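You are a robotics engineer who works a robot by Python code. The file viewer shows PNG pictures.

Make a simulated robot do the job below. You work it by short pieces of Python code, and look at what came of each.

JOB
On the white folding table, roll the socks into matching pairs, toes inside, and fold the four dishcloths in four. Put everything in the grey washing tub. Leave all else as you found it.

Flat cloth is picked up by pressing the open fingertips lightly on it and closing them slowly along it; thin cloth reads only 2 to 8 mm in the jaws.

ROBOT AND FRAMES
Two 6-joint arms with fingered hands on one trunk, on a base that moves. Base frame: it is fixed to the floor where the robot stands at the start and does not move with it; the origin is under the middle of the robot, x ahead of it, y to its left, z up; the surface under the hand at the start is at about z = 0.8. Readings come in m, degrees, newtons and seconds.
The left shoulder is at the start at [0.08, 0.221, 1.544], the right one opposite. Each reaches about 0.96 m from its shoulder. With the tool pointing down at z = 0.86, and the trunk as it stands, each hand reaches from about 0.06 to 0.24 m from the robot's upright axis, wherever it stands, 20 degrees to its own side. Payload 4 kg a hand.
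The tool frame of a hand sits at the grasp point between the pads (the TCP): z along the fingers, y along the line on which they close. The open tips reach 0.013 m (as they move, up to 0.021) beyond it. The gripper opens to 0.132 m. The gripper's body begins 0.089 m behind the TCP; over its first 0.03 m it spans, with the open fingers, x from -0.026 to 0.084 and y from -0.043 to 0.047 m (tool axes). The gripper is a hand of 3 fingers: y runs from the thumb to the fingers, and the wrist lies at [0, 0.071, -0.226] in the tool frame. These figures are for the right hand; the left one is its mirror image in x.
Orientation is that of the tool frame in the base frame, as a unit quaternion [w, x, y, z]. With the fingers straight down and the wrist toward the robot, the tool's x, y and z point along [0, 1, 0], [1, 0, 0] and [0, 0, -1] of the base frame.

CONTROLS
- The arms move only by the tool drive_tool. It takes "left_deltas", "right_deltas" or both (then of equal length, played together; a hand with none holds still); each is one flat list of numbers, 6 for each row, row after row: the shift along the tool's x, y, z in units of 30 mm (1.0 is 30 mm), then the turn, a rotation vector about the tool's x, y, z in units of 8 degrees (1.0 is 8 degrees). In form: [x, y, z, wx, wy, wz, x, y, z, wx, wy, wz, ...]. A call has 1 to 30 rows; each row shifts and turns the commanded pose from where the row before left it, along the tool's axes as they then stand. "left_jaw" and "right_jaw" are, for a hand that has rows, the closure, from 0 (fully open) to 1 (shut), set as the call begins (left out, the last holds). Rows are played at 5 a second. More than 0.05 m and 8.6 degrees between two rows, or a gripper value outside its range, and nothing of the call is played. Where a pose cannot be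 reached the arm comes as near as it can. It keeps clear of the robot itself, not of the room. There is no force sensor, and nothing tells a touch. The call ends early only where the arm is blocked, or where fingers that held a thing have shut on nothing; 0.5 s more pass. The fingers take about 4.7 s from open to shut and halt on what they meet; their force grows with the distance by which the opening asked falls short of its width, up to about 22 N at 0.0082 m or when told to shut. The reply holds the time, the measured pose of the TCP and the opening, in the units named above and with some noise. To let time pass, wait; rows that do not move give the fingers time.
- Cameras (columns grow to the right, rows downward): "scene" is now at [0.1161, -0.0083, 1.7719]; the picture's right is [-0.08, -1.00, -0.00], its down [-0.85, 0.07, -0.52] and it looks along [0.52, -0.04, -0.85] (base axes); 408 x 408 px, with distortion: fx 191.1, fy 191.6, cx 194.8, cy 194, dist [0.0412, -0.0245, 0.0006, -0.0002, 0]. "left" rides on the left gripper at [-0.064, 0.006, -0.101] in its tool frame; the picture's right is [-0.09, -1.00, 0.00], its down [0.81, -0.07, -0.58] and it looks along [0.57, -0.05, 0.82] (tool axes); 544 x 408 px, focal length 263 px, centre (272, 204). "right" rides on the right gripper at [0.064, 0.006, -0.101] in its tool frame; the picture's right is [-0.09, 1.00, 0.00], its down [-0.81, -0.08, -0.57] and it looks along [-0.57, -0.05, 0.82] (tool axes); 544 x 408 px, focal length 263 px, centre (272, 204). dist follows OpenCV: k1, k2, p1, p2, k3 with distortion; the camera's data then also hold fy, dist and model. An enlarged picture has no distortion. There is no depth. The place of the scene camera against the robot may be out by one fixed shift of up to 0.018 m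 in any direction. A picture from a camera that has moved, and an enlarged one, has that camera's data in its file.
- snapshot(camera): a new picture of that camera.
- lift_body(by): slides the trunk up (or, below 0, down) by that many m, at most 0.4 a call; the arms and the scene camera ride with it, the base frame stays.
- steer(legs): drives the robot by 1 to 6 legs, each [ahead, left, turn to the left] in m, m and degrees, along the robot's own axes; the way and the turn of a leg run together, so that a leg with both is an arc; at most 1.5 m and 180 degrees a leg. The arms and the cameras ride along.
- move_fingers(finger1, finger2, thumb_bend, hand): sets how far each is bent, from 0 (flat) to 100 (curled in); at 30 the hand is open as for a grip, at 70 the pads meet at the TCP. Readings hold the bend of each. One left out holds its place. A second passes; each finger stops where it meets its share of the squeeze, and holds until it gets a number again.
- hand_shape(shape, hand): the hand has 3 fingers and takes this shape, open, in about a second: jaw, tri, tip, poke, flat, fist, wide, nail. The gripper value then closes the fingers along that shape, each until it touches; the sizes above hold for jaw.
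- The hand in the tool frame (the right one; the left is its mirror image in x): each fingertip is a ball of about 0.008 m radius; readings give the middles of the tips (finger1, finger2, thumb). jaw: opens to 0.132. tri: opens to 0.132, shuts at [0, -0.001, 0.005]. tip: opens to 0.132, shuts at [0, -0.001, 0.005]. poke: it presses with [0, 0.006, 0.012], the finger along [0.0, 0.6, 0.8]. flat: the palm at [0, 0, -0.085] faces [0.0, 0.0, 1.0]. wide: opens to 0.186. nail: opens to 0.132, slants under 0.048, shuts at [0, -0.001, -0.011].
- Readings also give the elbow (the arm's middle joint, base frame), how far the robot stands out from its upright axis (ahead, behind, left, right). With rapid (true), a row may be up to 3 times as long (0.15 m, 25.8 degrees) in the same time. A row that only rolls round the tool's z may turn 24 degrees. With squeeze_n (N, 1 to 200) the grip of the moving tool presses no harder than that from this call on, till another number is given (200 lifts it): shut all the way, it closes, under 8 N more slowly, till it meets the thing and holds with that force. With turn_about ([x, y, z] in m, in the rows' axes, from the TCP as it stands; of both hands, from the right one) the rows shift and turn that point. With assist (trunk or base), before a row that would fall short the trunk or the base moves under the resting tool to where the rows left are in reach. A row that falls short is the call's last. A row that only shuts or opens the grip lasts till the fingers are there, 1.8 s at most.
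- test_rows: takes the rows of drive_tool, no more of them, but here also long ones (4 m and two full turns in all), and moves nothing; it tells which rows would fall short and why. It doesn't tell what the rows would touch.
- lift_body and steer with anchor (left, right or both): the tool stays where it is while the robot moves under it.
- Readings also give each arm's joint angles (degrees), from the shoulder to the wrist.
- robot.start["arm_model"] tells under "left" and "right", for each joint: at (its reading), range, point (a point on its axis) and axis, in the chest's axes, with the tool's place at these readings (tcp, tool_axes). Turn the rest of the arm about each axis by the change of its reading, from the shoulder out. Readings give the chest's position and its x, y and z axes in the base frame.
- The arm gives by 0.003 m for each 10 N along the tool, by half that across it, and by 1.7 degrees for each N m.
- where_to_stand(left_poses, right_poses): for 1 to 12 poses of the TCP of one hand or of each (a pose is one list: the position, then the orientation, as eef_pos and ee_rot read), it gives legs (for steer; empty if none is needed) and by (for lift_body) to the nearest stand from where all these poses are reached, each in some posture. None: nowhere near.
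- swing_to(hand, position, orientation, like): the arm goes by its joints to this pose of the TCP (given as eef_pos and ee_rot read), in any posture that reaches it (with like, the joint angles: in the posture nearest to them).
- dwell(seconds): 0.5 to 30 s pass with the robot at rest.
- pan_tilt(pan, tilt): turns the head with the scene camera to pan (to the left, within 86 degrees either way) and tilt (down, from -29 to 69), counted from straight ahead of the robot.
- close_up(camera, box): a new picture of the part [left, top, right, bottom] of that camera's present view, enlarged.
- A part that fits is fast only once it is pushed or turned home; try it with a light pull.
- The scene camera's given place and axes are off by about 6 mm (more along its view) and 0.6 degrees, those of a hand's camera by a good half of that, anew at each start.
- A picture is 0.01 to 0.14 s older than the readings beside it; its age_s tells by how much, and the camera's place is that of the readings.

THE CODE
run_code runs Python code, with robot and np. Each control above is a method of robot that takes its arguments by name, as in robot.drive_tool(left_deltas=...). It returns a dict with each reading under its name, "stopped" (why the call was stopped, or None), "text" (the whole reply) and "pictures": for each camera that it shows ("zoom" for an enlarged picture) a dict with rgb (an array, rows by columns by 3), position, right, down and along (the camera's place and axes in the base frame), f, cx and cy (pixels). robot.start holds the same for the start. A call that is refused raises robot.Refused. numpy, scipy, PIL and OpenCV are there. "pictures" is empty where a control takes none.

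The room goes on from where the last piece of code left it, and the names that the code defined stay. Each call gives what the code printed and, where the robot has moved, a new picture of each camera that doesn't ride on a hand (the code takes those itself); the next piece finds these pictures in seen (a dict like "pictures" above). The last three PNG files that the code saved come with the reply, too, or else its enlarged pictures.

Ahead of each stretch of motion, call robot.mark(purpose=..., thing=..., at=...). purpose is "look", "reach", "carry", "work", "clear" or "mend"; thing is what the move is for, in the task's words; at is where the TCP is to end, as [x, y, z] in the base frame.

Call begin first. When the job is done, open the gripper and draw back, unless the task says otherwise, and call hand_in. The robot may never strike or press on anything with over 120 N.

Request:
begin()

```text
The code runs in /workdir/runs/start0.
time: 0.0
left_eef_pos: [0.5573, 0.1041, 0.9042]
left_ee_rot: [0.0, 0.706, 0.708, 0.0]
left_gripper_width: 0.1319
left_shape: jaw
left_bend: [30.0, 30.0, 30.0]
left_fingertips: [[-0.0123, 0.0736, 0.0053], [0.0124, 0.0743, 0.0048], [-0.0009, -0.0757, 0.0036]]
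left_joint angles: [-12.0, 32.4, 0.0, 44.3, 8.6, -115.6, 13.0]
left_elbow: [0.308, 0.172, 1.248]
right_eef_pos: [0.5009, -0.4607, 0.904]
right_ee_rot: [0.0, 0.707, 0.707, 0.0]
right_gripper_width: 0.1319
right_shape: jaw
right_bend: [30.0, 30.0, 30.0]
right_fingertips: [[0.0119, 0.0743, 0.005], [-0.0119, 0.0741, 0.0051], [0.0004, -0.0751, 0.0041]]
right_joint angles: [26.1, 29.1, 0.0, 49.9, -18.1, -114.7, -28.3]
right_elbow: [0.273, -0.315, 1.235]
trunk travel left (down, up): [-0.797, 0.043]
robot x, y, heading: [-0.0007, 0.002, 0.1]
stands out: [0.69, 0.29, 0.3, 0.51]
chest position: [0.0048, -0.0015, 1.544]
chest axes: [[1.0, 0.0, -0.0031], [0.0, 1.0, 0.0009], [0.0031, -0.0009, 1.0]]
head pan, tilt: [-4.7, 58.4]
at 0 s; pictures: scene
```

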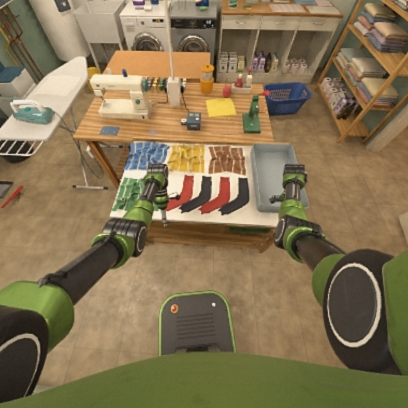

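```python
import json
print(robot.start.keys())
print({k:v for k,v in robot.start.items() if k not in('pictures','text')})
p=robot.start['pictures']['scene']
print({k:v for k,v in p.items() if k!='rgb'})
r=robot.close_up(camera='scene',box=[100,110,320,250])
print({k:v for k,v in r['pictures']['zoom'].items() if k!='rgb'}, r['pictures']['zoom']['rgb'].shape)
from PIL import Image
Image.fromarray(r['pictures']['zoom']['rgb']).save('z.png')
for c in ['left','right']:
    r=robot.snapshot(camera=c)
    Image.fromarray(r['pictures'][c]['rgb']).save(c+'.png')
    print({k:v for k,v in r['pictures'][c].items() if k!='rgb'})
```

```text
dict_keys(['stopped', 'text', 'time', 'left_eef_pos', 'left_ee_rot', 'left_gripper_width', 'left_shape', 'left_bend', 'left_fingertips', 'left_joint angles', 'left_elbow', 'right_eef_pos', 'right_ee_rot', 'right_gripper_width', 'right_shape', 'right_bend', 'right_fingertips', 'right_joint angles', 'right_elbow', 'trunk travel left (down, up)', 'robot x, y, heading', 'stands out', 'chest position', 'chest axes', 'head pan, tilt', 'pictures', 'arm_model'])
{'stopped': None, 'time': 0.0, 'left_eef_pos': [0.5573, 0.1041, 0.9042], 'left_ee_rot': [0.0, 0.706, 0.708, 0.0], 'left_gripper_width': 0.1319, 'left_shape': 'jaw', 'left_bend': [30.0, 30.0, 30.0], 'left_fingertips': [[-0.0123, 0.0736, 0.0053], [0.0124, 0.0743, 0.0048], [-0.0009, -0.0757, 0.0036]], 'left_joint angles': [-12.0, 32.4, 0.0, 44.3, 8.6, -115.6, 13.0], 'left_elbow': [0.308, 0.172, 1.248], 'right_eef_pos': [0.5009, -0.4607, 0.904], 'right_ee_rot': [0.0, 0.707, 0.707, 0.0], 'right_gripper_width': 0.1319, 'right_shape': 'jaw', 'right_bend': [30.0, 30.0, 30.0], 'right_fingertips': [[0.0119, 0.0743, 0.005], [-0.0119, 0.0741, 0.0051], [0.0004, -0.0751, 0.0041]], 'right_joint angles': [26.1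, 29.1, 0.0, 49.9, -18.1, -114.7, -28.3], 'right_elbow': [0.273, -0.315, 1.235], 'trunk travel left (down, up)': [-0.797, 0.043], 'robot x, y, heading': [-0.0007, 0.002, 0.1], 'stands out': [0.69, 0.29, 0.3, 0.51], 'chest position': [0.0048, -0.0015, 1.544], 'chest axes': [[1.0, 0.0, -0.0031], [0.0, 1.0, 0.0009], [0.0031, -0.0009, 1.0]], 'head pan, tilt': [-4.7, 58.4], 'arm_model': {'left': {'at': [-12.0, 32.38, 0.0, 44.26, 8.55, -115.62, 13.02], 'range': [[-107.0, 107.0], [-66.0, 124.0], [0.0, 0.0], [2.0, 147.0], [-164.0, 164.0], [-115.0, 115.0], [-172.0, 172.0]], 'point': [[0.0749, 0.2224, 0.1038], [0.0752, 0.2223, 0.0002], [0.1345, 0.2097, -0.0947], [0.3039, 0.1736, -0.2955], [0.3997, 0.1532, -0.3574], [0.6212, 0.1061, -0.4104], [0.5765, 0.106, -0.4643]], 'axis': [[-0.0031, 0.0009, 1.0], [-0.2079, -0.9781, 0.0003], [0.0, 0.0, 0.0], [-0.2079, -0.9781, 0.0003], [-0.9524, 0.2025, 0.2281], [-0.1724, -0.9743, 0.1451], [0.6386, 0.0016, 0.7695]], 'slides': [False, False, False, False, False, False, False], 'tcp': [0.5517, 0.1058, -0.6364], 'tool_axes': [[-0.001, 1.0, -0.0012], [1.0, 0.001, 0.0054], [0.0054, -0.0012, -1.0]]}, 'right': {'at': [26.07, 29.05, 0.0, 49.87, -18.09, -114.68, -28.32], 'range': [[-107.0, 107.0], [-66.0, 124.0], [0.0, 0.0], [2.0, 147.0], [-164.0, 164.0], [-115.0, 115.0], [-172.0, 172.0]], 'point': [[0.0749, -0.2193, 0.1042], [0.0752, -0.2194, 0.0006], [0.1246, -0.2435, -0.0976], [0.2696, -0.3143, -0.3081], [0.3597, -0.3583, -0.366], [0.5648, -0.4587, -0.41], [0.5201, -0.4587, -0.4638]], 'axis': [[0.0031, -0.0009, -1.0], [-0.4395, -0.8983, -0.0005], [0.0, 0.0, 0.0], [-0.4395, -0.8983, -0.0005], [0.8821, -0.4315, -0.1889], [-0.3651, -0.8798, 0.3044], [-0.6387, -0.0011, -0.7694]], 'slides': [False, False, False, False, False, False, False], 'tcp': [0.4953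, -0.459, -0.636], 'tool_axes': [[0.0001, 1.0, -0.0015], [1.0, -0.0001, 0.0053], [0.0053, -0.0015, -1.0]]}}}
{'position': array([ 0.1161, -0.0083,  1.7719]), 'right': array([-8.210e-02, -9.966e-01, -7.000e-04]), 'down': array([-0.8507,  0.0705, -0.5208]), 'along': array([ 0.5191, -0.0422, -0.8537]), 'f': 191.1, 'cx': 194.8, 'cy': 194.0, 'fy': 191.6, 'dist': array([ 0.0412, -0.0245,  0.0006, -0.0002,  0.    ]), 'model': 'radial', 'age_s': 0.032}
{'position': array([ 0.1161, -0.0083,  1.7719]), 'right': array([-8.210e-02, -9.966e-01, -7.000e-04]), 'down': array([-0.8507,  0.0705, -0.5208]), 'along': array([ 0.5191, -0.0422, -0.8537]), 'f': 358.3, 'cx': 176.0, 'cy': 229.9, 'age_s': 0.032} (408, 408, 3)
{'position': array([0.5643, 0.0406, 1.0052]), 'right': array([-9.955e-01, -9.440e-02,  4.000e-04]), 'down': array([-0.0769,  0.814 ,  0.5757]), 'along': array([-0.0547,  0.5732, -0.8176]), 'f': 263.4, 'cx': 272.0, 'cy': 204.0, 'age_s': 0.027}
{'position': array([ 0.5074, -0.3966,  1.0046]), 'right': array([ 9.958e-01, -9.210e-02, -6.000e-04]), 'down': array([-0.075 , -0.8149,  0.5748]), 'along': array([-0.0535, -0.5722, -0.8183]), 'f': 263.4, 'cx': 272.0, 'cy': 204.0, 'age_s': 0.036}
at 0 s; pictures: z.png, left.png, right.png
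```

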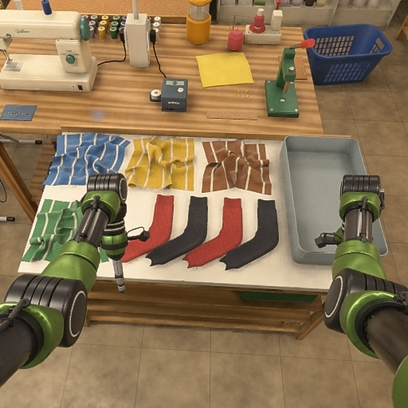

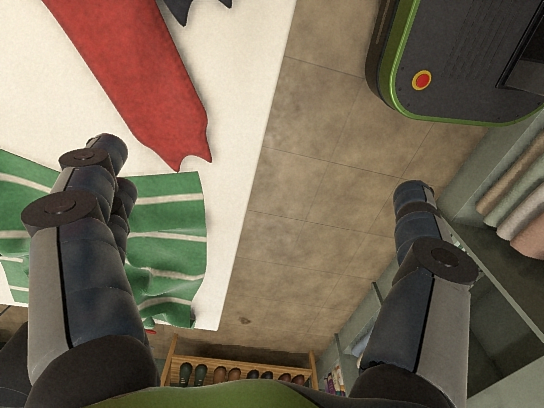

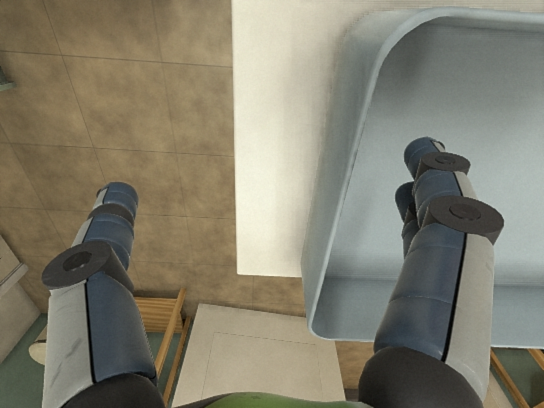

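```python
import cv2
from scipy.spatial.transform import Rotation as Rot
np.set_printoptions(precision=4,suppress=True)
def save(p,name,scale=1):
    im=Image.fromarray(p['rgb'] if isinstance(p,dict) else p)
    if scale!=1: im=im.resize((int(im.width*scale),int(im.height*scale)),Image.BICUBIC)
    im.save(name)
def zoom(box,cam='scene'):
    return robot.close_up(camera=cam,box=list(box))['pictures']['zoom']
def snap(cam): return robot.snapshot(camera=cam)['pictures'][cam]
def ray(p,u,v):
    fy=p.get('fy',p['f'])
    if 'dist' in p and p['dist'] is not None:
        K=np.array([[p['f'],0,p['cx']],[0,fy,p['cy']],[0,0,1]])
        x,y=cv2.undistortPoints(np.array([[[u,v]]],float),K,np.array(p['dist']))[0,0]
    else: x,y=(u-p['cx'])/p['f'],(v-p['cy'])/fy
    return p['along']+x*p['right']+y*p['down']
def back(p,u,v,z=0.8):
    d=ray(p,u,v); o=p['position']; return o+d*(z-o[2])/d[2]
def proj(p,P):
    P=np.atleast_2d(P)-p['position']
    x=P@p['right']/(P@p['along']); y=P@p['down']/(P@p['along'])
    if 'dist' in p and p['dist'] is not None:
        k1,k2,p1,p2,k3=p['dist']; r2=x*x+y*y; k=1+k1*r2+k2*r2*r2+k3*r2**3
        x,y=x*k+2*p1*x*y+p2*(r2+2*x*x), y*k+p1*(r2+2*y*y)+2*p2*x*y
    return np.stack([p['cx']+p['f']*x,p['cy']+p.get('fy',p['f'])*y],1)
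def ortho(ps,x0,x1,y0,y1,z=0.8,res=0.001,grid=0.05,name=None):
    # top view, up = +x, left = +y
    if isinstance(ps,dict): ps=[ps]
    xs=np.arange(x1,x0,-res); ys=np.arange(y1,y0,-res)
    X,Y=np.meshgrid(xs,ys,indexing='ij'); P=np.stack([X.ravel(),Y.ravel(),np.full(X.size,z)],1)
    out=np.zeros(X.shape+(3,),np.uint8)
    for p in ps:
        uv=proj(p,P).astype(np.float32); h,w=p['rgb'].shape[:2]
        ok=((uv[:,0]>=0)&(uv[:,0]<=w-1)&(uv[:,1]>=0)&(uv[:,1]<=h-1)&((P-p['position'])@p['along']>0.01)).reshape(X.shape)
        im=cv2.remap(np.ascontiguousarray(p['rgb']),uv[:,0].reshape(X.shape),uv[:,1].reshape(X.shape),cv2.INTER_CUBIC)
        out[ok]=im[ok]
    raw=out.copy()
    if grid:
        ov=out.copy()
        for x in np.arange(np.ceil(x0/grid)*grid,x1,grid):
            r=int(round((x1-x)/res)); cv2.line(ov,(0,r),(out.shape[1],r),(0,255,255),1)
        for y in np.arange(np.ceil(y0/grid)*grid,y1,grid):
            c=int(round((y1-y)/res)); cv2.line(ov,(c,0),(c,out.shape[0]),(0,255,255),1)
        out=cv2.addWeighted(out,0.7,ov,0.3,0)
        for x in np.arange(np.ceil(x0/grid)*grid,x1,grid):
            r=int(round((x1-x)/res)); cv2.putText(out,'%.2f'%x,(0,r-2),0,0.4,(255,0,255),1,cv2.LINE_AA)
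        for y in np.arange(np.ceil(y0/grid)*grid,y1,grid):
            c=int(round((y1-y)/res)); cv2.putText(out,'%.2f'%y,(c+2,11),0,0.4,(255,0,255),1,cv2.LINE_AA)
    if name: Image.fromarray(out).save(name)
    return raw
def tiles(x0,x1,y0,y1,z=0.8,size=68,sc=None):
    sc=sc or snap('scene')
    uv=proj(sc,np.array([[x,y,z] for x in (x0,x1) for y in (y0,y1)]))
    a=np.maximum(uv.min(0)-3,0); b=np.minimum(uv.max(0)+3,407); ps=[]
    nu=int(np.ceil((b[0]-a[0])/(size-4))); nv=int(np.ceil((b[1]-a[1])/(size-4)))
    for i in range(nu):
        for j in range(nv):
            l=min(a[0]+i*(size-4),408-size); t=min(a[1]+j*(size-4),408-size)
            ps.append(zoom([int(l),int(t),int(l)+size,int(t)+size]))
    return ps
T0=tiles(0.5,1.1,-0.7,0.5)
ortho(T0,0.48,1.12,-0.72,0.52,name='o.png')
save(zoom([150,160,255,225]),'a.png',2)
save(zoom([110,135,255,180]),'b.png',2)
```

```text
at 0 s; pictures: o.png, a.png, b.png
```

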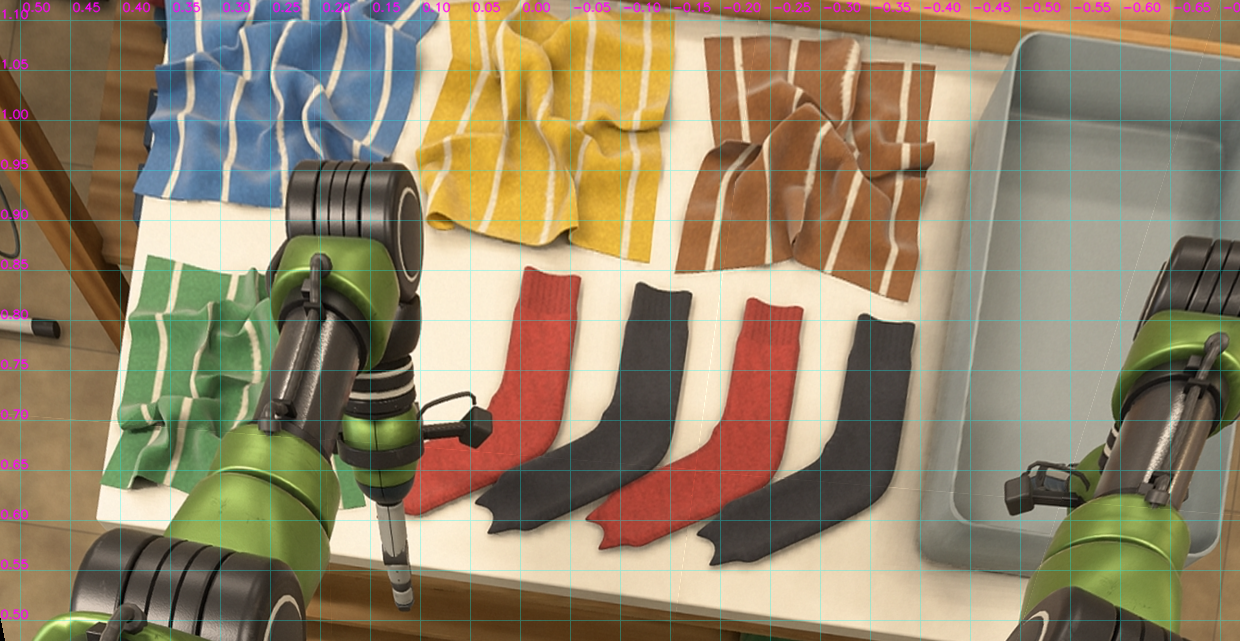

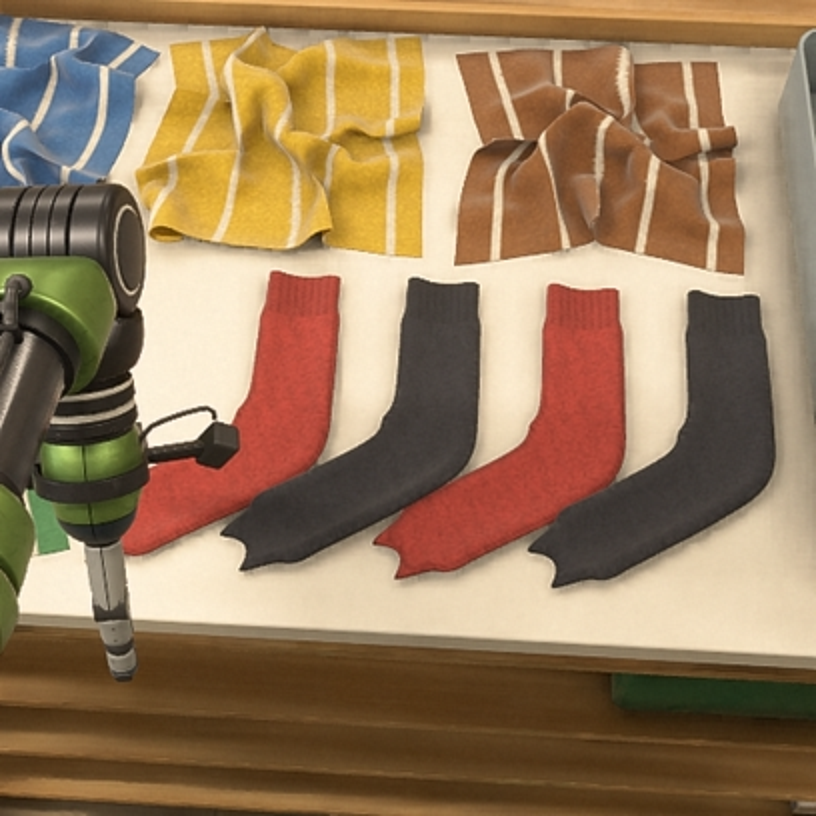

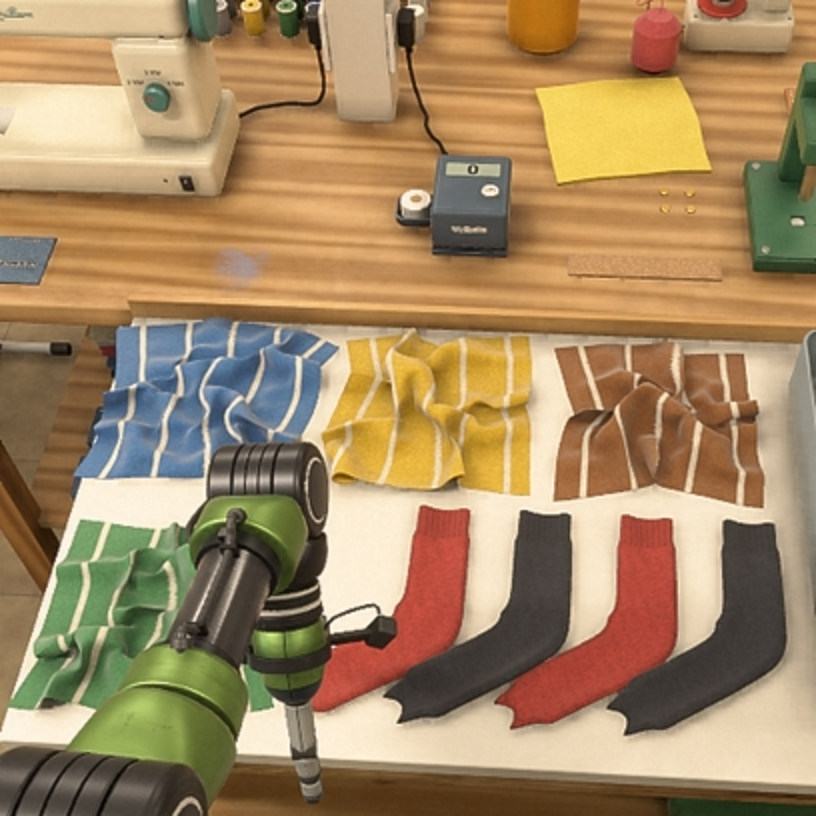

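```python
L0=snap('left');R0=snap('right')
def tri(obs):
    A=np.zeros((3,3));b=np.zeros(3)
    for p,u,v in obs:
        d=ray(p,u,v);d/=np.linalg.norm(d);M=np.eye(3)-np.outer(d,d);A+=M;b+=M@p['position']
    X=np.linalg.solve(A,b)
    return X,[np.linalg.norm(np.cross(X-p['position'],ray(p,u,v)/np.linalg.norm(ray(p,u,v)))) for p,u,v in obs]
for z in (0.76,0.78,0.8,0.82):
    print(z,'L corner',back(L0,219,330,z),'L edge',back(L0,297,0,z),'R corner',back(R0,237,274,z),'R edge',back(R0,232,0,z),'green',back(L0,198,171,z))
S0=snap('scene')
for z in (0.76,0.78,0.8,0.82):
    for P in ([0.6,0.424,0.8],[0.612,0.155,0.8],[0.505,-0.39,0.8]):
        uv=proj(S0,P)[0]; print(z,back(S0,*uv,z),end=' ')
    print()
ortho([L0],0.48,0.9,-0.1,0.52,name='a.png')
ortho([R0],0.35,0.9,-0.9,-0.3,name='b.png')
save(zoom([240,130,325,235]),'c.png',2)
print(robot.start['text'][:50])
```

```text
0.76 L corner [0.6135 0.4844 0.76  ] L edge [0.5469 0.0278 0.76  ] R corner [ 0.4318 -0.682   0.76  ] R edge [ 0.479  -0.3825  0.76  ] green [0.6289 0.1778 0.76  ]
0.78 L corner [0.6095 0.4482 0.78  ] L edge [0.5483 0.0288 0.78  ] R corner [ 0.438  -0.6587  0.78  ] R edge [ 0.4813 -0.3836  0.78  ] green [0.6237 0.1666 0.78  ]
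0.8 L corner [0.6055 0.412  0.8   ] L edge [0.5497 0.0298 0.8   ] R corner [ 0.4441 -0.6353  0.8   ] R edge [ 0.4837 -0.3848  0.8   ] green [0.6184 0.1554 0.8   ]
0.82 L corner [0.6015 0.3758 0.82  ] L edge [0.5512 0.0309 0.82  ] R corner [ 0.4503 -0.612   0.82  ] R edge [ 0.486  -0.3859  0.82  ] green [0.6131 0.1442 0.82  ]
0.76 [0.6199 0.4417 0.76  ] 0.76 [0.6324 0.1617 0.76  ] 0.76 [ 0.521  -0.4057  0.76  ] 
0.78 [0.6099 0.4328 0.78  ] 0.78 [0.6222 0.1583 0.78  ] 0.78 [ 0.513  -0.3978  0.78  ] 
0.8 [0.5999 0.4239 0.8   ] 0.8 [0.612  0.1549 0.8   ] 0.8 [ 0.505 -0.39   0.8  ] 
0.82 [0.59  0.415 0.82 ] 0.82 [0.6018 0.1516 0.82  ] 0.82 [ 0.497  -0.3821  0.82  ] 
time: 0.0
left_eef_pos: [0.5573, 0.1041, 0.9042]
l
at 0 s; pictures: a.png, b.png, c.png
```

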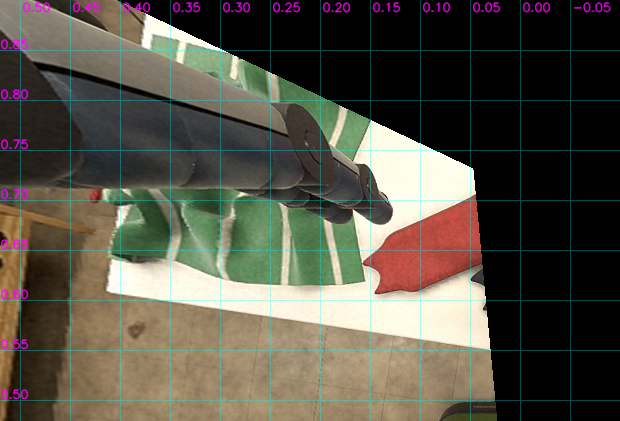

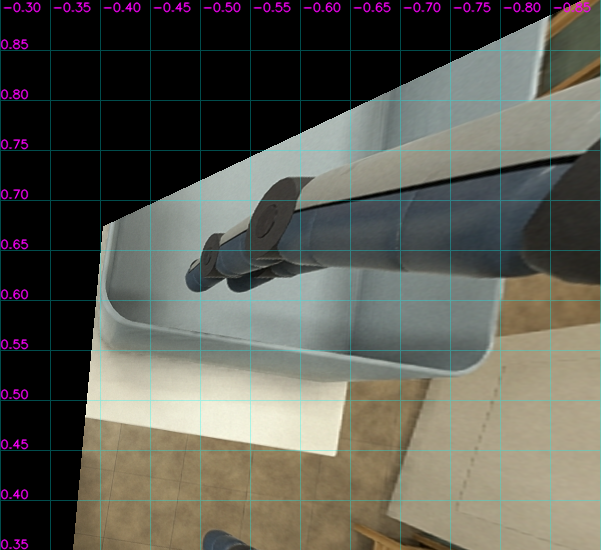

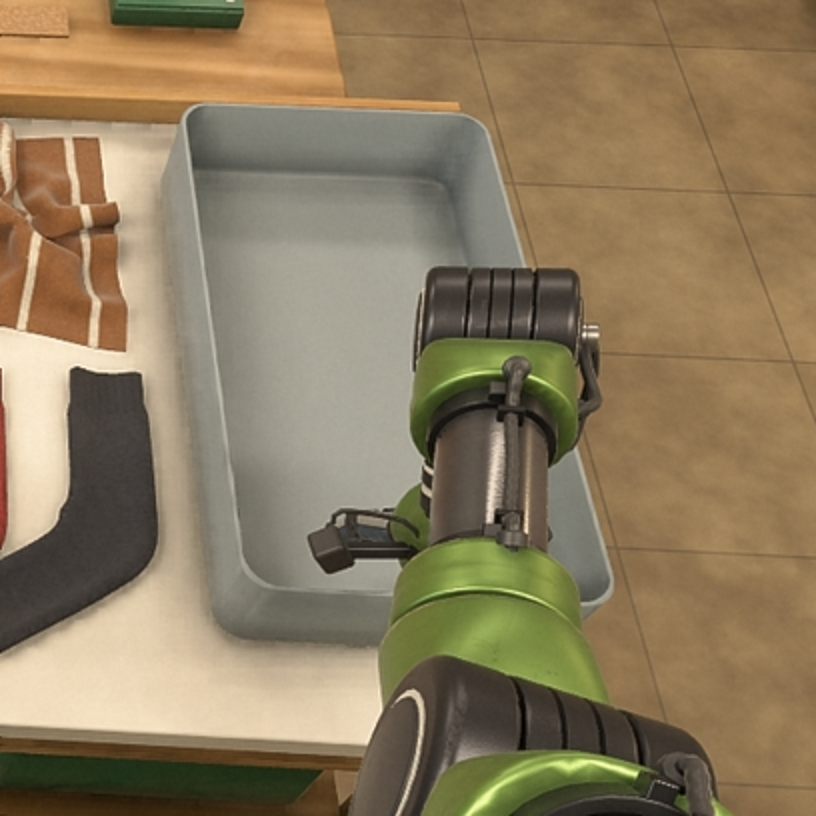

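```python
from scipy.optimize import least_squares
AM=robot.start['arm_model']
ST=dict(robot.start)
def q2R(q): return Rot.from_quat([q[1],q[2],q[3],q[0]]).as_matrix()
def R2q(R):
    x,y,z,w=Rot.from_matrix(R).as_quat(); return [float(w),float(x),float(y),float(z)]
def rodr(a,t):
    K=np.array([[0,-a[2],a[1]],[a[2],0,-a[0]],[-a[1],a[0],0]]); return np.eye(3)+np.sin(t)*K+(1-np.cos(t))*K@K
JI=[0,1,3,4,5,6]
MD={}
for h in AM:
    m=AM[h]; ax=np.array(m['axis'],float); n=np.linalg.norm(ax,axis=1); ax[n>0]/=n[n>0,None]
    MD[h]=dict(at=np.array(m['at']),ax=ax,pt=np.array(m['point']),tcp=np.array(m['tcp']),R=Rot.from_matrix(np.array(m['tool_axes']).T).as_matrix(),lo=np.array(m['range'])[:,0],hi=np.array(m['range'])[:,1])
def fk(h,q,full=False):
    m=MD[h];R=np.eye(3);t=np.zeros(3);pts=[];axs=[]
    for j in JI:
        pts.append(R@m['pt'][j]+t);axs.append(R@m['ax'][j])
        Rj=rodr(m['ax'][j],np.radians(q[j]-m['at'][j]))
        t=R@(m['pt'][j]-Rj@m['pt'][j])+t;R=R@Rj
    if full: return R@m['tcp']+t,R@m['R'],np.array(pts),np.array(axs)
    return R@m['tcp']+t,R@m['R']
def ik(h,p,R,q0,it=40,lim=True):
    m=MD[h];q=np.array(q0,float)
    for i in range(it):
        pp,RR,pts,axs=fk(h,q,True)
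        e=np.r_[p-pp,0.3*Rot.from_matrix(R@RR.T).as_rotvec()]
        if np.linalg.norm(e)<2e-4: break
        J=np.vstack([np.cross(axs,pp-pts).T,0.3*axs.T])
        dq=np.linalg.solve(J.T@J+1e-4*np.eye(6),J.T@e)
        s=np.abs(dq).max()
        if s>0.4:dq*=0.4/s
        q[JI]+=np.degrees(dq)
        if lim:q=np.clip(q,m['lo'],m['hi'])
    return q,np.linalg.norm(e)
def margin(h,q):
    m=MD[h];return np.minimum(q-m['lo'],m['hi']-q)[JI].min()
R0_=np.array([[0,1,0],[1,0,0],[0,0,-1.]]).T
def Rz(d): return rodr(np.array([0,0,1.]),np.radians(d))
def Rx(d): return rodr(np.array([1.,0,0]),np.radians(d))
def Ry(d): return rodr(np.array([0,1.,0]),np.radians(d))
def allik(h,p,R):
    sols=[]
    for q4,q5,q6 in [(0,-60,0),(90,-60,90),(-90,-60,-90),(90,-60,-90),(-90,-60,90),(0,60,0),(90,60,0),(-90,60,0),(0,-40,150),(0,-40,-150)]:
        q,e=ik(h,p,R,[0,30,0,50,q4,q5,q6],it=30)
        if e<1e-3 and not any(np.abs(q-s).max()<3 for s in sols): sols.append(q)
    return sols
import time
t=time.time()
h='left'
for dz in (-0.74,-0.62):
  for x,y in [(0.4,0.15),(0.55,0.15),(0.68,0.15),(0.55,-0.1)]:
    print('dz',dz,'xy',x,y)
    for yaw in range(-180,180,30):
        s=allik(h,np.array([x,y,dz]),Rz(yaw)@R0_)
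        print('  ',yaw,[np.round(q[JI]).astype(int).tolist() for q in s])
print(time.time()-t)
```

```text
dz -0.74 xy 0.4 0.15
   -180 [[-16, -14, 86, -18, -35, -153], [-16, -14, 86, 162, 35, 27]]
   -150 [[-22, -11, 83, -40, -53, -109], [-22, -11, 83, 140, 53, 71]]
   -120 [[-25, -5, 78, -42, -74, -83], [-25, -5, 78, 138, 74, 97]]
   -90 [[-24, 0, 72, -36, -91, -61], [-24, 0, 72, 144, 91, 119]]
   -60 [[-20, 5, 66, -25, -103, -38], [-20, 5, 66, 155, 103, 142]]
   -30 [[-16, 8, 63, -10, -110, -14]]
   0 [[-10, 8, 62, 7, -110, 10]]
   30 [[-5, 6, 66, 23, -105, 35], [-5, 6, 66, -157, 105, -145]]
   60 [[-2, 1, 71, 34, -93, 57], [-2, 1, 71, -146, 93, -123]]
   90 [[0, -5, 77, 41, -77, 79], [0, -5, 77, -139, 77, -101]]
   120 [[-2, -10, 82, 41, -56, 104], [-2, -10, 82, -139, 56, -76]]
   150 [[-8, -13, 85, 24, -37, 143], [-8, -13, 85, -156, 37, -37]]
dz -0.74 xy 0.55 0.15
   -180 [[-10, 10, 60, -13, -31, -161]]
   -150 [[-15, 13, 56, -39, -45, -113], [-15, 13, 56, 141, 45, 67]]
   -120 [[-17, 20, 46, -44, -64, -83], [-17, 20, 46, 136, 64, 97]]
   -90 [[-17, 31, 28, -39, -76, -57], [-17, 31, 28, 141, 76, 123]]
   -60 []
   -30 []
   0 []
   30 []
   60 []
   90 [[0, 24, 40, 43, -70, 72], [0, 24, 40, -137, 70, -108]]
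   120 [[-1, 15, 53, 43, -53, 99], [-1, 15, 53, -137, 53, -81]]
   150 [[-5, 11, 59, 28, -36, 137], [-5, 11, 59, -153, 36, -43]]
dz -0.74 xy 0.68 0.15
   -180 []
   -150 []
   -120 []
   -90 []
   -60 []
   -30 []
   0 []
   30 []
   60 []
   90 []
   120 []
   150 []
dz -0.74 xy 0.55 -0.1
   -180 []
   -150 []
   -120 []
   -90 []
   -60 []
   -30 []
   0 []
   30 []
   60 []
   90 []
   120 []
   150 [[-35, 35, 19, -12, -15, -165]]
dz -0.62 xy 0.4 0.15
   -180 [[-16, -18, 110, -13, -54, -160]]
   -150 [[-22, -15, 107, -33, -69, -122], [-22, -15, 107, 147, 69, 58]]
   -120 [[-25, -10, 103, -40, -89, -96], [-25, -10, 103, 140, 89, 84]]
   -90 [[-24, -4, 97, -38, -108, -73], [-24, -4, 97, 142, 108, 107]]
   -60 []
   -30 []
   0 []
   30 []
   60 [[-2, -3, 97, 37, -110, 70], [-2, -3, 97, -143, 110, -110]]
   90 [[0, -9, 102, 40, -92, 92], [0, -9, 102, -140, 92, -88]]
   120 [[-2, -14, 107, 35, -72, 117], [-2, -14, 107, -145, 72, -63]]
   150 [[-8, -18, 110, 17, -55, 153], [-8, -18, 110, -163, 55, -27]]
dz -0.62 xy 0.55 0.15
   -180 [[-10, 4, 88, -8, -53, -167]]
   -150 [[-15, 7, 85, -30, -64, -129], [-15, 7, 85, 150, 64, 51]]
   -120 [[-17, 12, 78, -39, -82, -100], [-17, 12, 78, 141, 82, 80]]
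   -90 [[-17, 18, 69, -39, -99, -76], [-17, 18, 69, 141, 99, 104]]
   -60 [[-15, 24, 60, -30, -112, -50], [-15, 24, 60, 150, 112, 130]]
   -30 []
   0 []
   30 []
   60 [[-1, 21, 65, 36, -105, 65], [-1, 21, 65, -144, 105, -115]]
   90 [[0, 15, 74, 40, -89, 90], [0, 15, 74, -140, 89, -90]]
   120 [[-1, 9, 82, 35, -71, 116], [-1, 9, 82, -145, 71, -64]]
   150 [[-5, 5, 87, 19, -56, 150], [-5, 5, 87, -161, 56, -30]]
dz -0.62 xy 0.68 0.15
   -180 [[-8, 27, 56, -7, -44, -169]]
   -150 [[-11, 30, 51, -32, -53, -126], [-11, 30, 51, 148, 53, 54]]
   -120 [[-13, 39, 36, -42, -68, -93], [-13, 39, 36, 138, 68, 87]]
   -90 []
   -60 []
   -30 []
   0 []
   30 []
   60 []
   90 [[0, 51, 12, 43, -70, 72], [0, 51, 12, -137, 70, -108]]
   120 [[-1, 34, 44, 39, -61, 107], [-1, 34, 44, -141, 61, -73]]
   150 [[-4, 28, 54, 22, -48, 144], [-4, 28, 54, -158, 48, -36]]
dz -0.62 xy 0.55 -0.1
   -180 [[-39, 22, 63, -29, -56, -132], [-39, 22, 63, 151, 56, 49]]
   -150 [[-41, 28, 54, -40, -72, -100], [-41, 28, 54, 140, 72, 80]]
   -120 [[-41, 38, 37, -39, -86, -72], [-41, 38, 37, 141, 86, 108]]
   -90 []
   -60 []
   -30 []
   0 []
   30 []
   60 [[-27, 35, 43, 40, -82, 80], [-27, 35, 43, -140, 82, -100]]
   90 [[-28, 26, 57, 38, -67, 108], [-28, 26, 57, -142, 67, -72]]
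   120 [[-31, 21, 65, 23, -53, 142], [-31, 21, 65, -157, 53, -38]]
   150 []
3.969093084335327
at 0 s; pictures: none, as the robot has not moved
```

```python
save(zoom([90,0,270,180],'left'),'a.png',2)
save(zoom([120,200,300,380]),'b.png',2)
# tub rim: near edge line in right cam vs. scene
Zt=zoom([240,130,325,235])
for z in (0.86,0.87,0.88,0.89,0.90):
    print(z,back(R0,380,60,z),back(R0,310,300,z),back(R0,500,12,z),back(R0,350,341,z),'|',back(Zt,300/2,594/2,z),back(Zt,235/2,520/2,z),back(Zt,612/2,575/2,z),back(Zt,200/2,104/2,z),back(Zt,470/2,114/2,z))
# base front
for z in (0.2,0.25,0.3,0.35):
    print(z,back(S0,195,291,z),back(L0,480,126,z),back(L0,366,70,z), back(S0,174,308,z),back(L0,421,80,z))
```

```text
0.86 [ 0.5579 -0.4176  0.86  ] [ 0.5223 -0.6062  0.86  ] [ 0.6082 -0.4034  0.86  ] [ 0.5637 -0.6814  0.86  ] | [ 0.5605 -0.4378  0.86  ] [ 0.6221 -0.4085  0.86  ] [ 0.5572 -0.6568  0.86  ] [ 1.0273 -0.4846  0.86  ] [ 0.9968 -0.709   0.86  ]
0.87 [ 0.5544 -0.4161  0.87  ] [ 0.5213 -0.5917  0.87  ] [ 0.6013 -0.4029  0.87  ] [ 0.5598 -0.6617  0.87  ] | [ 0.5556 -0.4331  0.87  ] [ 0.6165 -0.4041  0.87  ] [ 0.5524 -0.6497  0.87  ] [ 1.0173 -0.4794  0.87  ] [ 0.9871 -0.7014  0.87  ]
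0.88 [ 0.5509 -0.4147  0.88  ] [ 0.5203 -0.5772  0.88  ] [ 0.5943 -0.4024  0.88  ] [ 0.5559 -0.642   0.88  ] | [ 0.5508 -0.4284  0.88  ] [ 0.611  -0.3997  0.88  ] [ 0.5476 -0.6426  0.88  ] [ 1.0073 -0.4741  0.88  ] [ 0.9775 -0.6937  0.88  ]
0.89 [ 0.5474 -0.4132  0.89  ] [ 0.5192 -0.5627  0.89  ] [ 0.5873 -0.402   0.89  ] [ 0.552  -0.6223  0.89  ] | [ 0.5459 -0.4236  0.89  ] [ 0.6054 -0.3953  0.89  ] [ 0.5427 -0.6355  0.89  ] [ 0.9973 -0.4689  0.89  ] [ 0.9678 -0.686   0.89  ]
0.9 [ 0.5439 -0.4118  0.9   ] [ 0.5182 -0.5482  0.9   ] [ 0.5803 -0.4015  0.9   ] [ 0.5481 -0.6026  0.9   ] | [ 0.541  -0.4189  0.9   ] [ 0.5999 -0.391   0.9   ] [ 0.5379 -0.6284  0.9   ] [ 0.9873 -0.4637  0.9   ] [ 0.9582 -0.6783  0.9   ]
0.2 [ 0.2465 -0.0195  0.2   ] [-0.1026  0.2506  0.2   ] [0.2954 0.1315 0.2   ] [0.1542 0.1358 0.2   ] [0.134  0.1417 0.2   ]
0.25 [ 0.2423 -0.0191  0.25  ] [-0.0611  0.2376  0.25  ] [0.3121 0.1259 0.25  ] [0.153  0.1312 0.25  ] [0.1607 0.1354 0.25  ]
0.3 [ 0.2382 -0.0188  0.3   ] [-0.0197  0.2245  0.3   ] [0.3288 0.1202 0.3   ] [0.1518 0.1266 0.3   ] [0.1874 0.1291 0.3   ]
0.35 [ 0.234  -0.0184  0.35  ] [0.0217 0.2115 0.35  ] [0.3455 0.1146 0.35  ] [0.1506 0.122  0.35  ] [0.2142 0.1228 0.35  ]
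at 0 s; pictures: a.png, b.png
```

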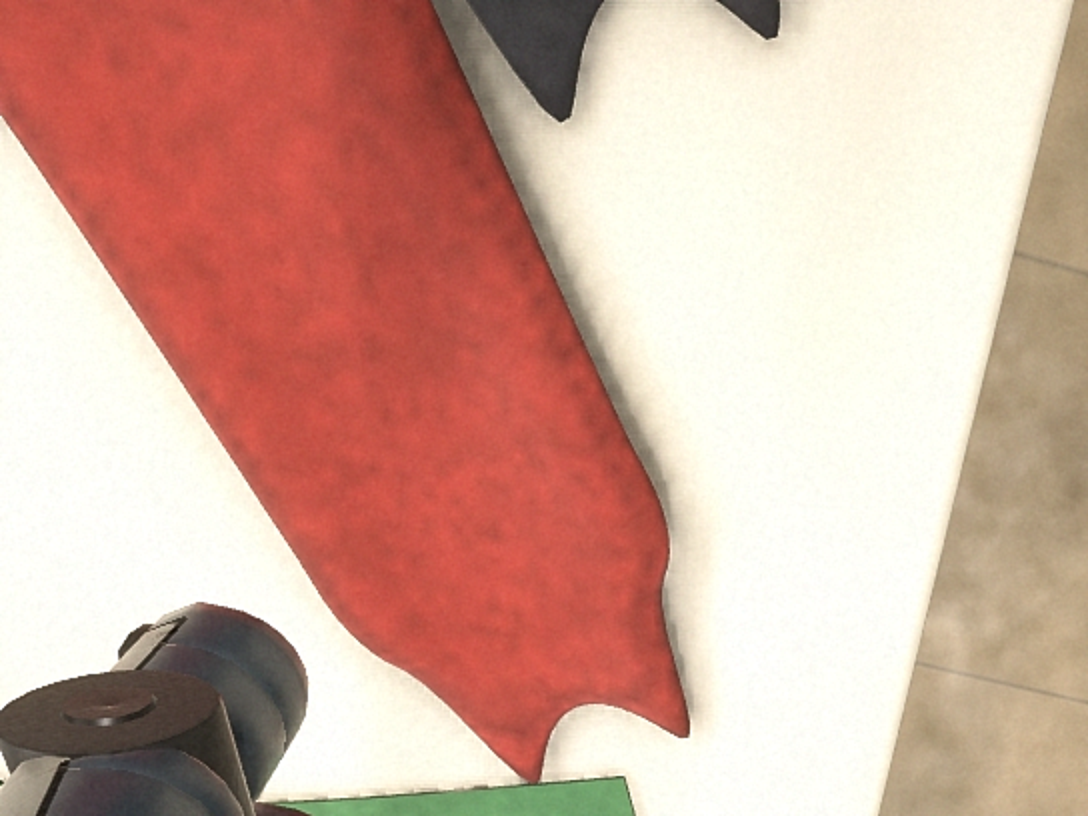

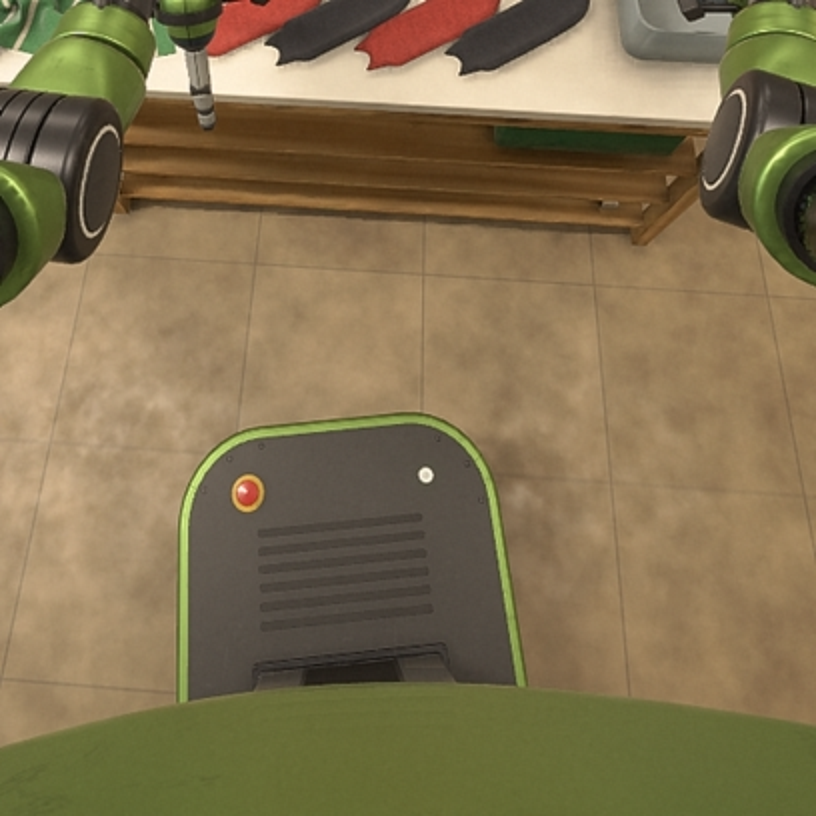

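```python
TH=-8.76; TO=np.array([0.545,0,0.]); RT=Rz(TH); ZT=0.8
def W(p): return TO+RT@np.array(p,float)          # table (u,v,z) -> base
def Tb(P): return RT.T@(np.array(P,float)-TO)
def ori(yaw,pitch=0,side=0):
    # yaw: heading of tool y (thumb->fingers) in the table frame; pitch>0: wrist leans to the fingers' side; side>0: wrist leans to the left of that heading
    return RT@Rz(yaw)@Ry(pitch)@Rx(-side)@R0_
def backT(p,u,v,z=0.8): return Tb(back(p,u,v,z))
def orthoT(ps,u0,u1,v0,v1,z=0.8,res=0.001,grid=0.05,name=None,marks=None):
    if isinstance(ps,dict): ps=[ps]
    qs=[]
    for p in ps:
        q=dict(p); q['position']=Tb(p['position'])
        for k in ('right','down','along'): q[k]=RT.T@p[k]
        qs.append(q)
    raw=ortho(qs,u0,u1,v0,v1,z,res,grid,name)
    if marks is not None and name:
        im=np.array(Image.open(name))
        for m in marks: cv2.circle(im,(int(round((v1-m[1])/res)),int(round((u1-m[0])/res))),3,(0,255,0),-1)
        Image.fromarray(im).save(name)
    return raw
def tilesT(u0,u1,v0,v1,z=0.8,size=68):
    sc=snap('scene')
    uv=proj(sc,np.array([W([x,y,z]) for x in (u0,u1) for y in (v0,v1)]))
    a=np.maximum(uv.min(0)-3,0); b=np.minimum(uv.max(0)+3,407); ps=[]
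    nu=int(np.ceil((b[0]-a[0])/(size-4))); nv=int(np.ceil((b[1]-a[1])/(size-4)))
    for i in range(nu):
        for j in range(nv):
            l=min(a[0]+i*(size-4),408-size); t=min(a[1]+j*(size-4),408-size)
            ps.append(zoom([int(l),int(t),int(l)+size,int(t)+size]))
    return ps
def top(u0,u1,v0,v1,z=0.8,res=0.001,name='o.png',grid=0.05,marks=None):
    ps=tilesT(u0,u1,v0,v1,z); return orthoT(ps,u0,u1,v0,v1,z,res,grid,name,marks),ps
top(-0.03,0.62,-0.7,0.48)
Zb=zoom([120,200,300,380]); print('floor legs',backT(Zb,640/2,243/2,0),backT(Zb,122/2,212/2,0))
def chk(h,stand,p,R,q0):
    c=W([stand[0],stand[1],stand[2]]); Rc=Rz(TH+(stand[3] if len(stand)>3 else 0))
    q,e=ik(h,Rc.T@(W(p)-c),Rc.T@R,q0); return q,e
for stand in [(-0.31,-0.15,1.5),(-0.38,-0.15,1.5),(-0.38,-0.22,1.5),(-0.38,-0.15,1.42),(-0.31,-0.2,1.56)]:
    print(stand)
    for name,p,yaw in [('toe3',(0.06,-0.08,0.81),125),('heel3',(0.14,-0.19,0.82),150),('leg3',(0.22,-0.21,0.83),170),('toe2',(0.06,0.03,0.81),125),('leg2',(0.22,-0.1,0.83),170)]:
        ok=[]
        for pitch in range(-60,61,15):
            q,e=chk('right',stand,p,ori(yaw,pitch),[-20,10,0,70,40,-60,110])
            ok.append('%d:%s'%(pitch,'%d'%margin('right',q) if e<1e-3 else '-'))
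        print('  ',name,' '.join(ok))
```

```text
floor legs [ 0.0748 -0.6403  0.    ] [0.0635 0.4073 0.    ]
(-0.31, -0.15, 1.5)
   toe3 -60:- -45:- -30:- -15:- 0:- 15:- 30:- 45:- 60:-
   heel3 -60:- -45:- -30:- -15:- 0:- 15:- 30:- 45:- 60:17
   leg3 -60:- -45:- -30:- -15:- 0:- 15:- 30:- 45:51 60:32
   toe2 -60:- -45:- -30:- -15:- 0:- 15:- 30:- 45:- 60:-
   leg2 -60:- -45:- -30:- -15:- 0:- 15:- 30:- 45:46 60:-
(-0.38, -0.15, 1.5)
   toe3 -60:- -45:- -30:- -15:- 0:- 15:- 30:- 45:- 60:-
   heel3 -60:- -45:- -30:- -15:- 0:- 15:- 30:- 45:- 60:-
   leg3 -60:- -45:- -30:- -15:- 0:- 15:- 30:- 45:46 60:23
   toe2 -60:- -45:- -30:- -15:- 0:- 15:- 30:- 45:- 60:-
   leg2 -60:- -45:- -30:- -15:- 0:- 15:- 30:- 45:26 60:-
(-0.38, -0.22, 1.5)
   toe3 -60:- -45:- -30:- -15:- 0:- 15:- 30:- 45:- 60:-
   heel3 -60:- -45:- -30:- -15:- 0:- 15:- 30:- 45:- 60:-
   leg3 -60:- -45:- -30:- -15:- 0:- 15:- 30:- 45:39 60:-
   toe2 -60:- -45:- -30:- -15:- 0:- 15:- 30:- 45:- 60:-
   leg2 -60:- -45:- -30:- -15:- 0:- 15:- 30:- 45:- 60:-
(-0.38, -0.15, 1.42)
   toe3 -60:- -45:- -30:- -15:- 0:- 15:- 30:- 45:- 60:-
   heel3 -60:- -45:- -30:- -15:- 0:- 15:- 30:- 45:- 60:29
   leg3 -60:- -45:- -30:- -15:- 0:- 15:- 30:- 45:- 60:44
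   toe2 -60:- -45:- -30:- -15:- 0:- 15:- 30:- 45:- 60:-
   leg2 -60:- -45:- -30:- -15:- 0:- 15:- 30:- 45:- 60:44
(-0.31, -0.2, 1.56)
   toe3 -60:- -45:- -30:- -15:- 0:- 15:- 30:- 45:- 60:-
   heel3 -60:- -45:- -30:- -15:- 0:- 15:- 30:- 45:- 60:-
   leg3 -60:- -45:- -30:- -15:- 0:- 15:- 30:- 45:27 60:-
   toe2 -60:- -45:- -30:- -15:- 0:- 15:- 30:- 45:- 60:-
   leg2 -60:- -45:- -30:- -15:- 0:- 15:- 30:- 45:- 60:-
at 0 s; pictures: o.png
```

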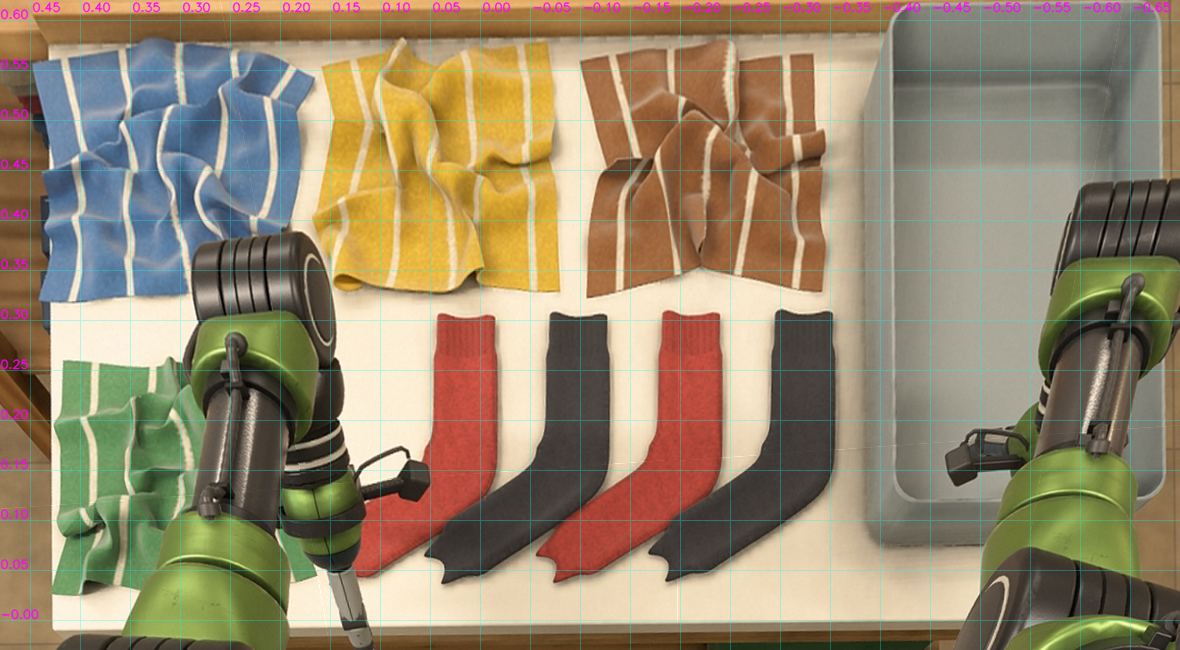

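```python
for stand in [(-0.31,-0.15,1.5),(-0.38,-0.15,1.5),(-0.38,-0.22,1.5),(-0.38,-0.22,1.42),(-0.31,-0.22,1.54)]:
    print(stand)
    for name,p,yaw in [('toe3',(0.06,-0.08,0.81),125),('heel3',(0.14,-0.19,0.82),150),('leg3',(0.22,-0.21,0.83),175),('toe2',(0.06,0.03,0.81),125),('leg2',(0.22,-0.1,0.83),175)]:
        ok=[]
        for pitch in range(-60,61,15):
            q,e=chk('right',stand,p,ori(yaw,pitch),[-30,10,0,70,-40,-60,-110])
            ok.append('%d:%s'%(pitch,'%d'%margin('right',q) if e<1e-3 else '-'))
        print('  ',name,' '.join(ok))
```

```text
(-0.31, -0.15, 1.5)
   toe3 -60:40 -45:37 -30:33 -15:27 0:21 15:15 30:11 45:- 60:-
   heel3 -60:- -45:35 -30:40 -15:44 0:46 15:45 30:40 45:30 60:17
   leg3 -60:- -45:- -30:15 -15:20 0:30 15:49 30:62 45:53 60:33
   toe2 -60:38 -45:42 -30:36 -15:30 0:25 15:- 30:- 45:- 60:-
   leg2 -60:- -45:- -30:12 -15:35 0:46 15:64 30:61 45:50 60:17
(-0.38, -0.15, 1.5)
   toe3 -60:32 -45:41 -30:37 -15:33 0:28 15:23 30:- 45:- 60:-
   heel3 -60:- -45:- -30:41 -15:48 0:51 15:52 30:47 45:38 60:-
   leg3 -60:- -45:- -30:- -15:19 0:28 15:47 30:63 45:45 60:25
   toe2 -60:- -45:25 -30:35 -15:31 0:- 15:- 30:- 45:- 60:-
   leg2 -60:- -45:- -30:- -15:- 0:42 15:50 30:48 45:34 60:-
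(-0.38, -0.22, 1.5)
   toe3 -60:- -45:39 -30:40 -15:35 0:31 15:- 30:- 45:- 60:-
   heel3 -60:- -45:- -30:36 -15:48 0:49 15:47 30:42 45:10 60:-
   leg3 -60:- -45:- -30:- -15:28 0:39 15:56 30:55 45:43 60:-
   toe2 -60:- -45:- -30:- -15:- 0:- 15:- 30:- 45:- 60:-
   leg2 -60:- -45:- -30:- -15:- 0:- 15:30 30:26 45:- 60:-
(-0.38, -0.22, 1.42)
   toe3 -60:33 -45:29 -30:24 -15:20 0:16 15:13 30:- 45:- 60:-
   heel3 -60:- -45:33 -30:32 -15:34 0:37 15:39 30:37 45:32 60:22
   leg3 -60:- -45:- -30:20 -15:24 0:30 15:43 30:65 45:67 60:42
   toe2 -60:22 -45:38 -30:33 -15:29 0:- 15:- 30:- 45:- 60:-
   leg2 -60:- -45:- -30:- -15:28 0:45 15:57 30:58 45:50 60:28
(-0.31, -0.22, 1.54)
   toe3 -60:24 -45:45 -30:42 -15:36 0:30 15:- 30:- 45:- 60:-
   heel3 -60:- -45:13 -30:47 -15:49 0:48 15:44 30:37 45:- 60:-
   leg3 -60:- -45:- -30:- -15:33 0:46 15:60 30:55 45:41 60:-
   toe2 -60:- -45:- -30:- -15:- 0:- 15:- 30:- 45:- 60:-
   leg2 -60:- -45:- -30:- -15:- 0:31 15:36 30:27 45:- 60:-
at 0 s; pictures: none, as the robot has not moved
```

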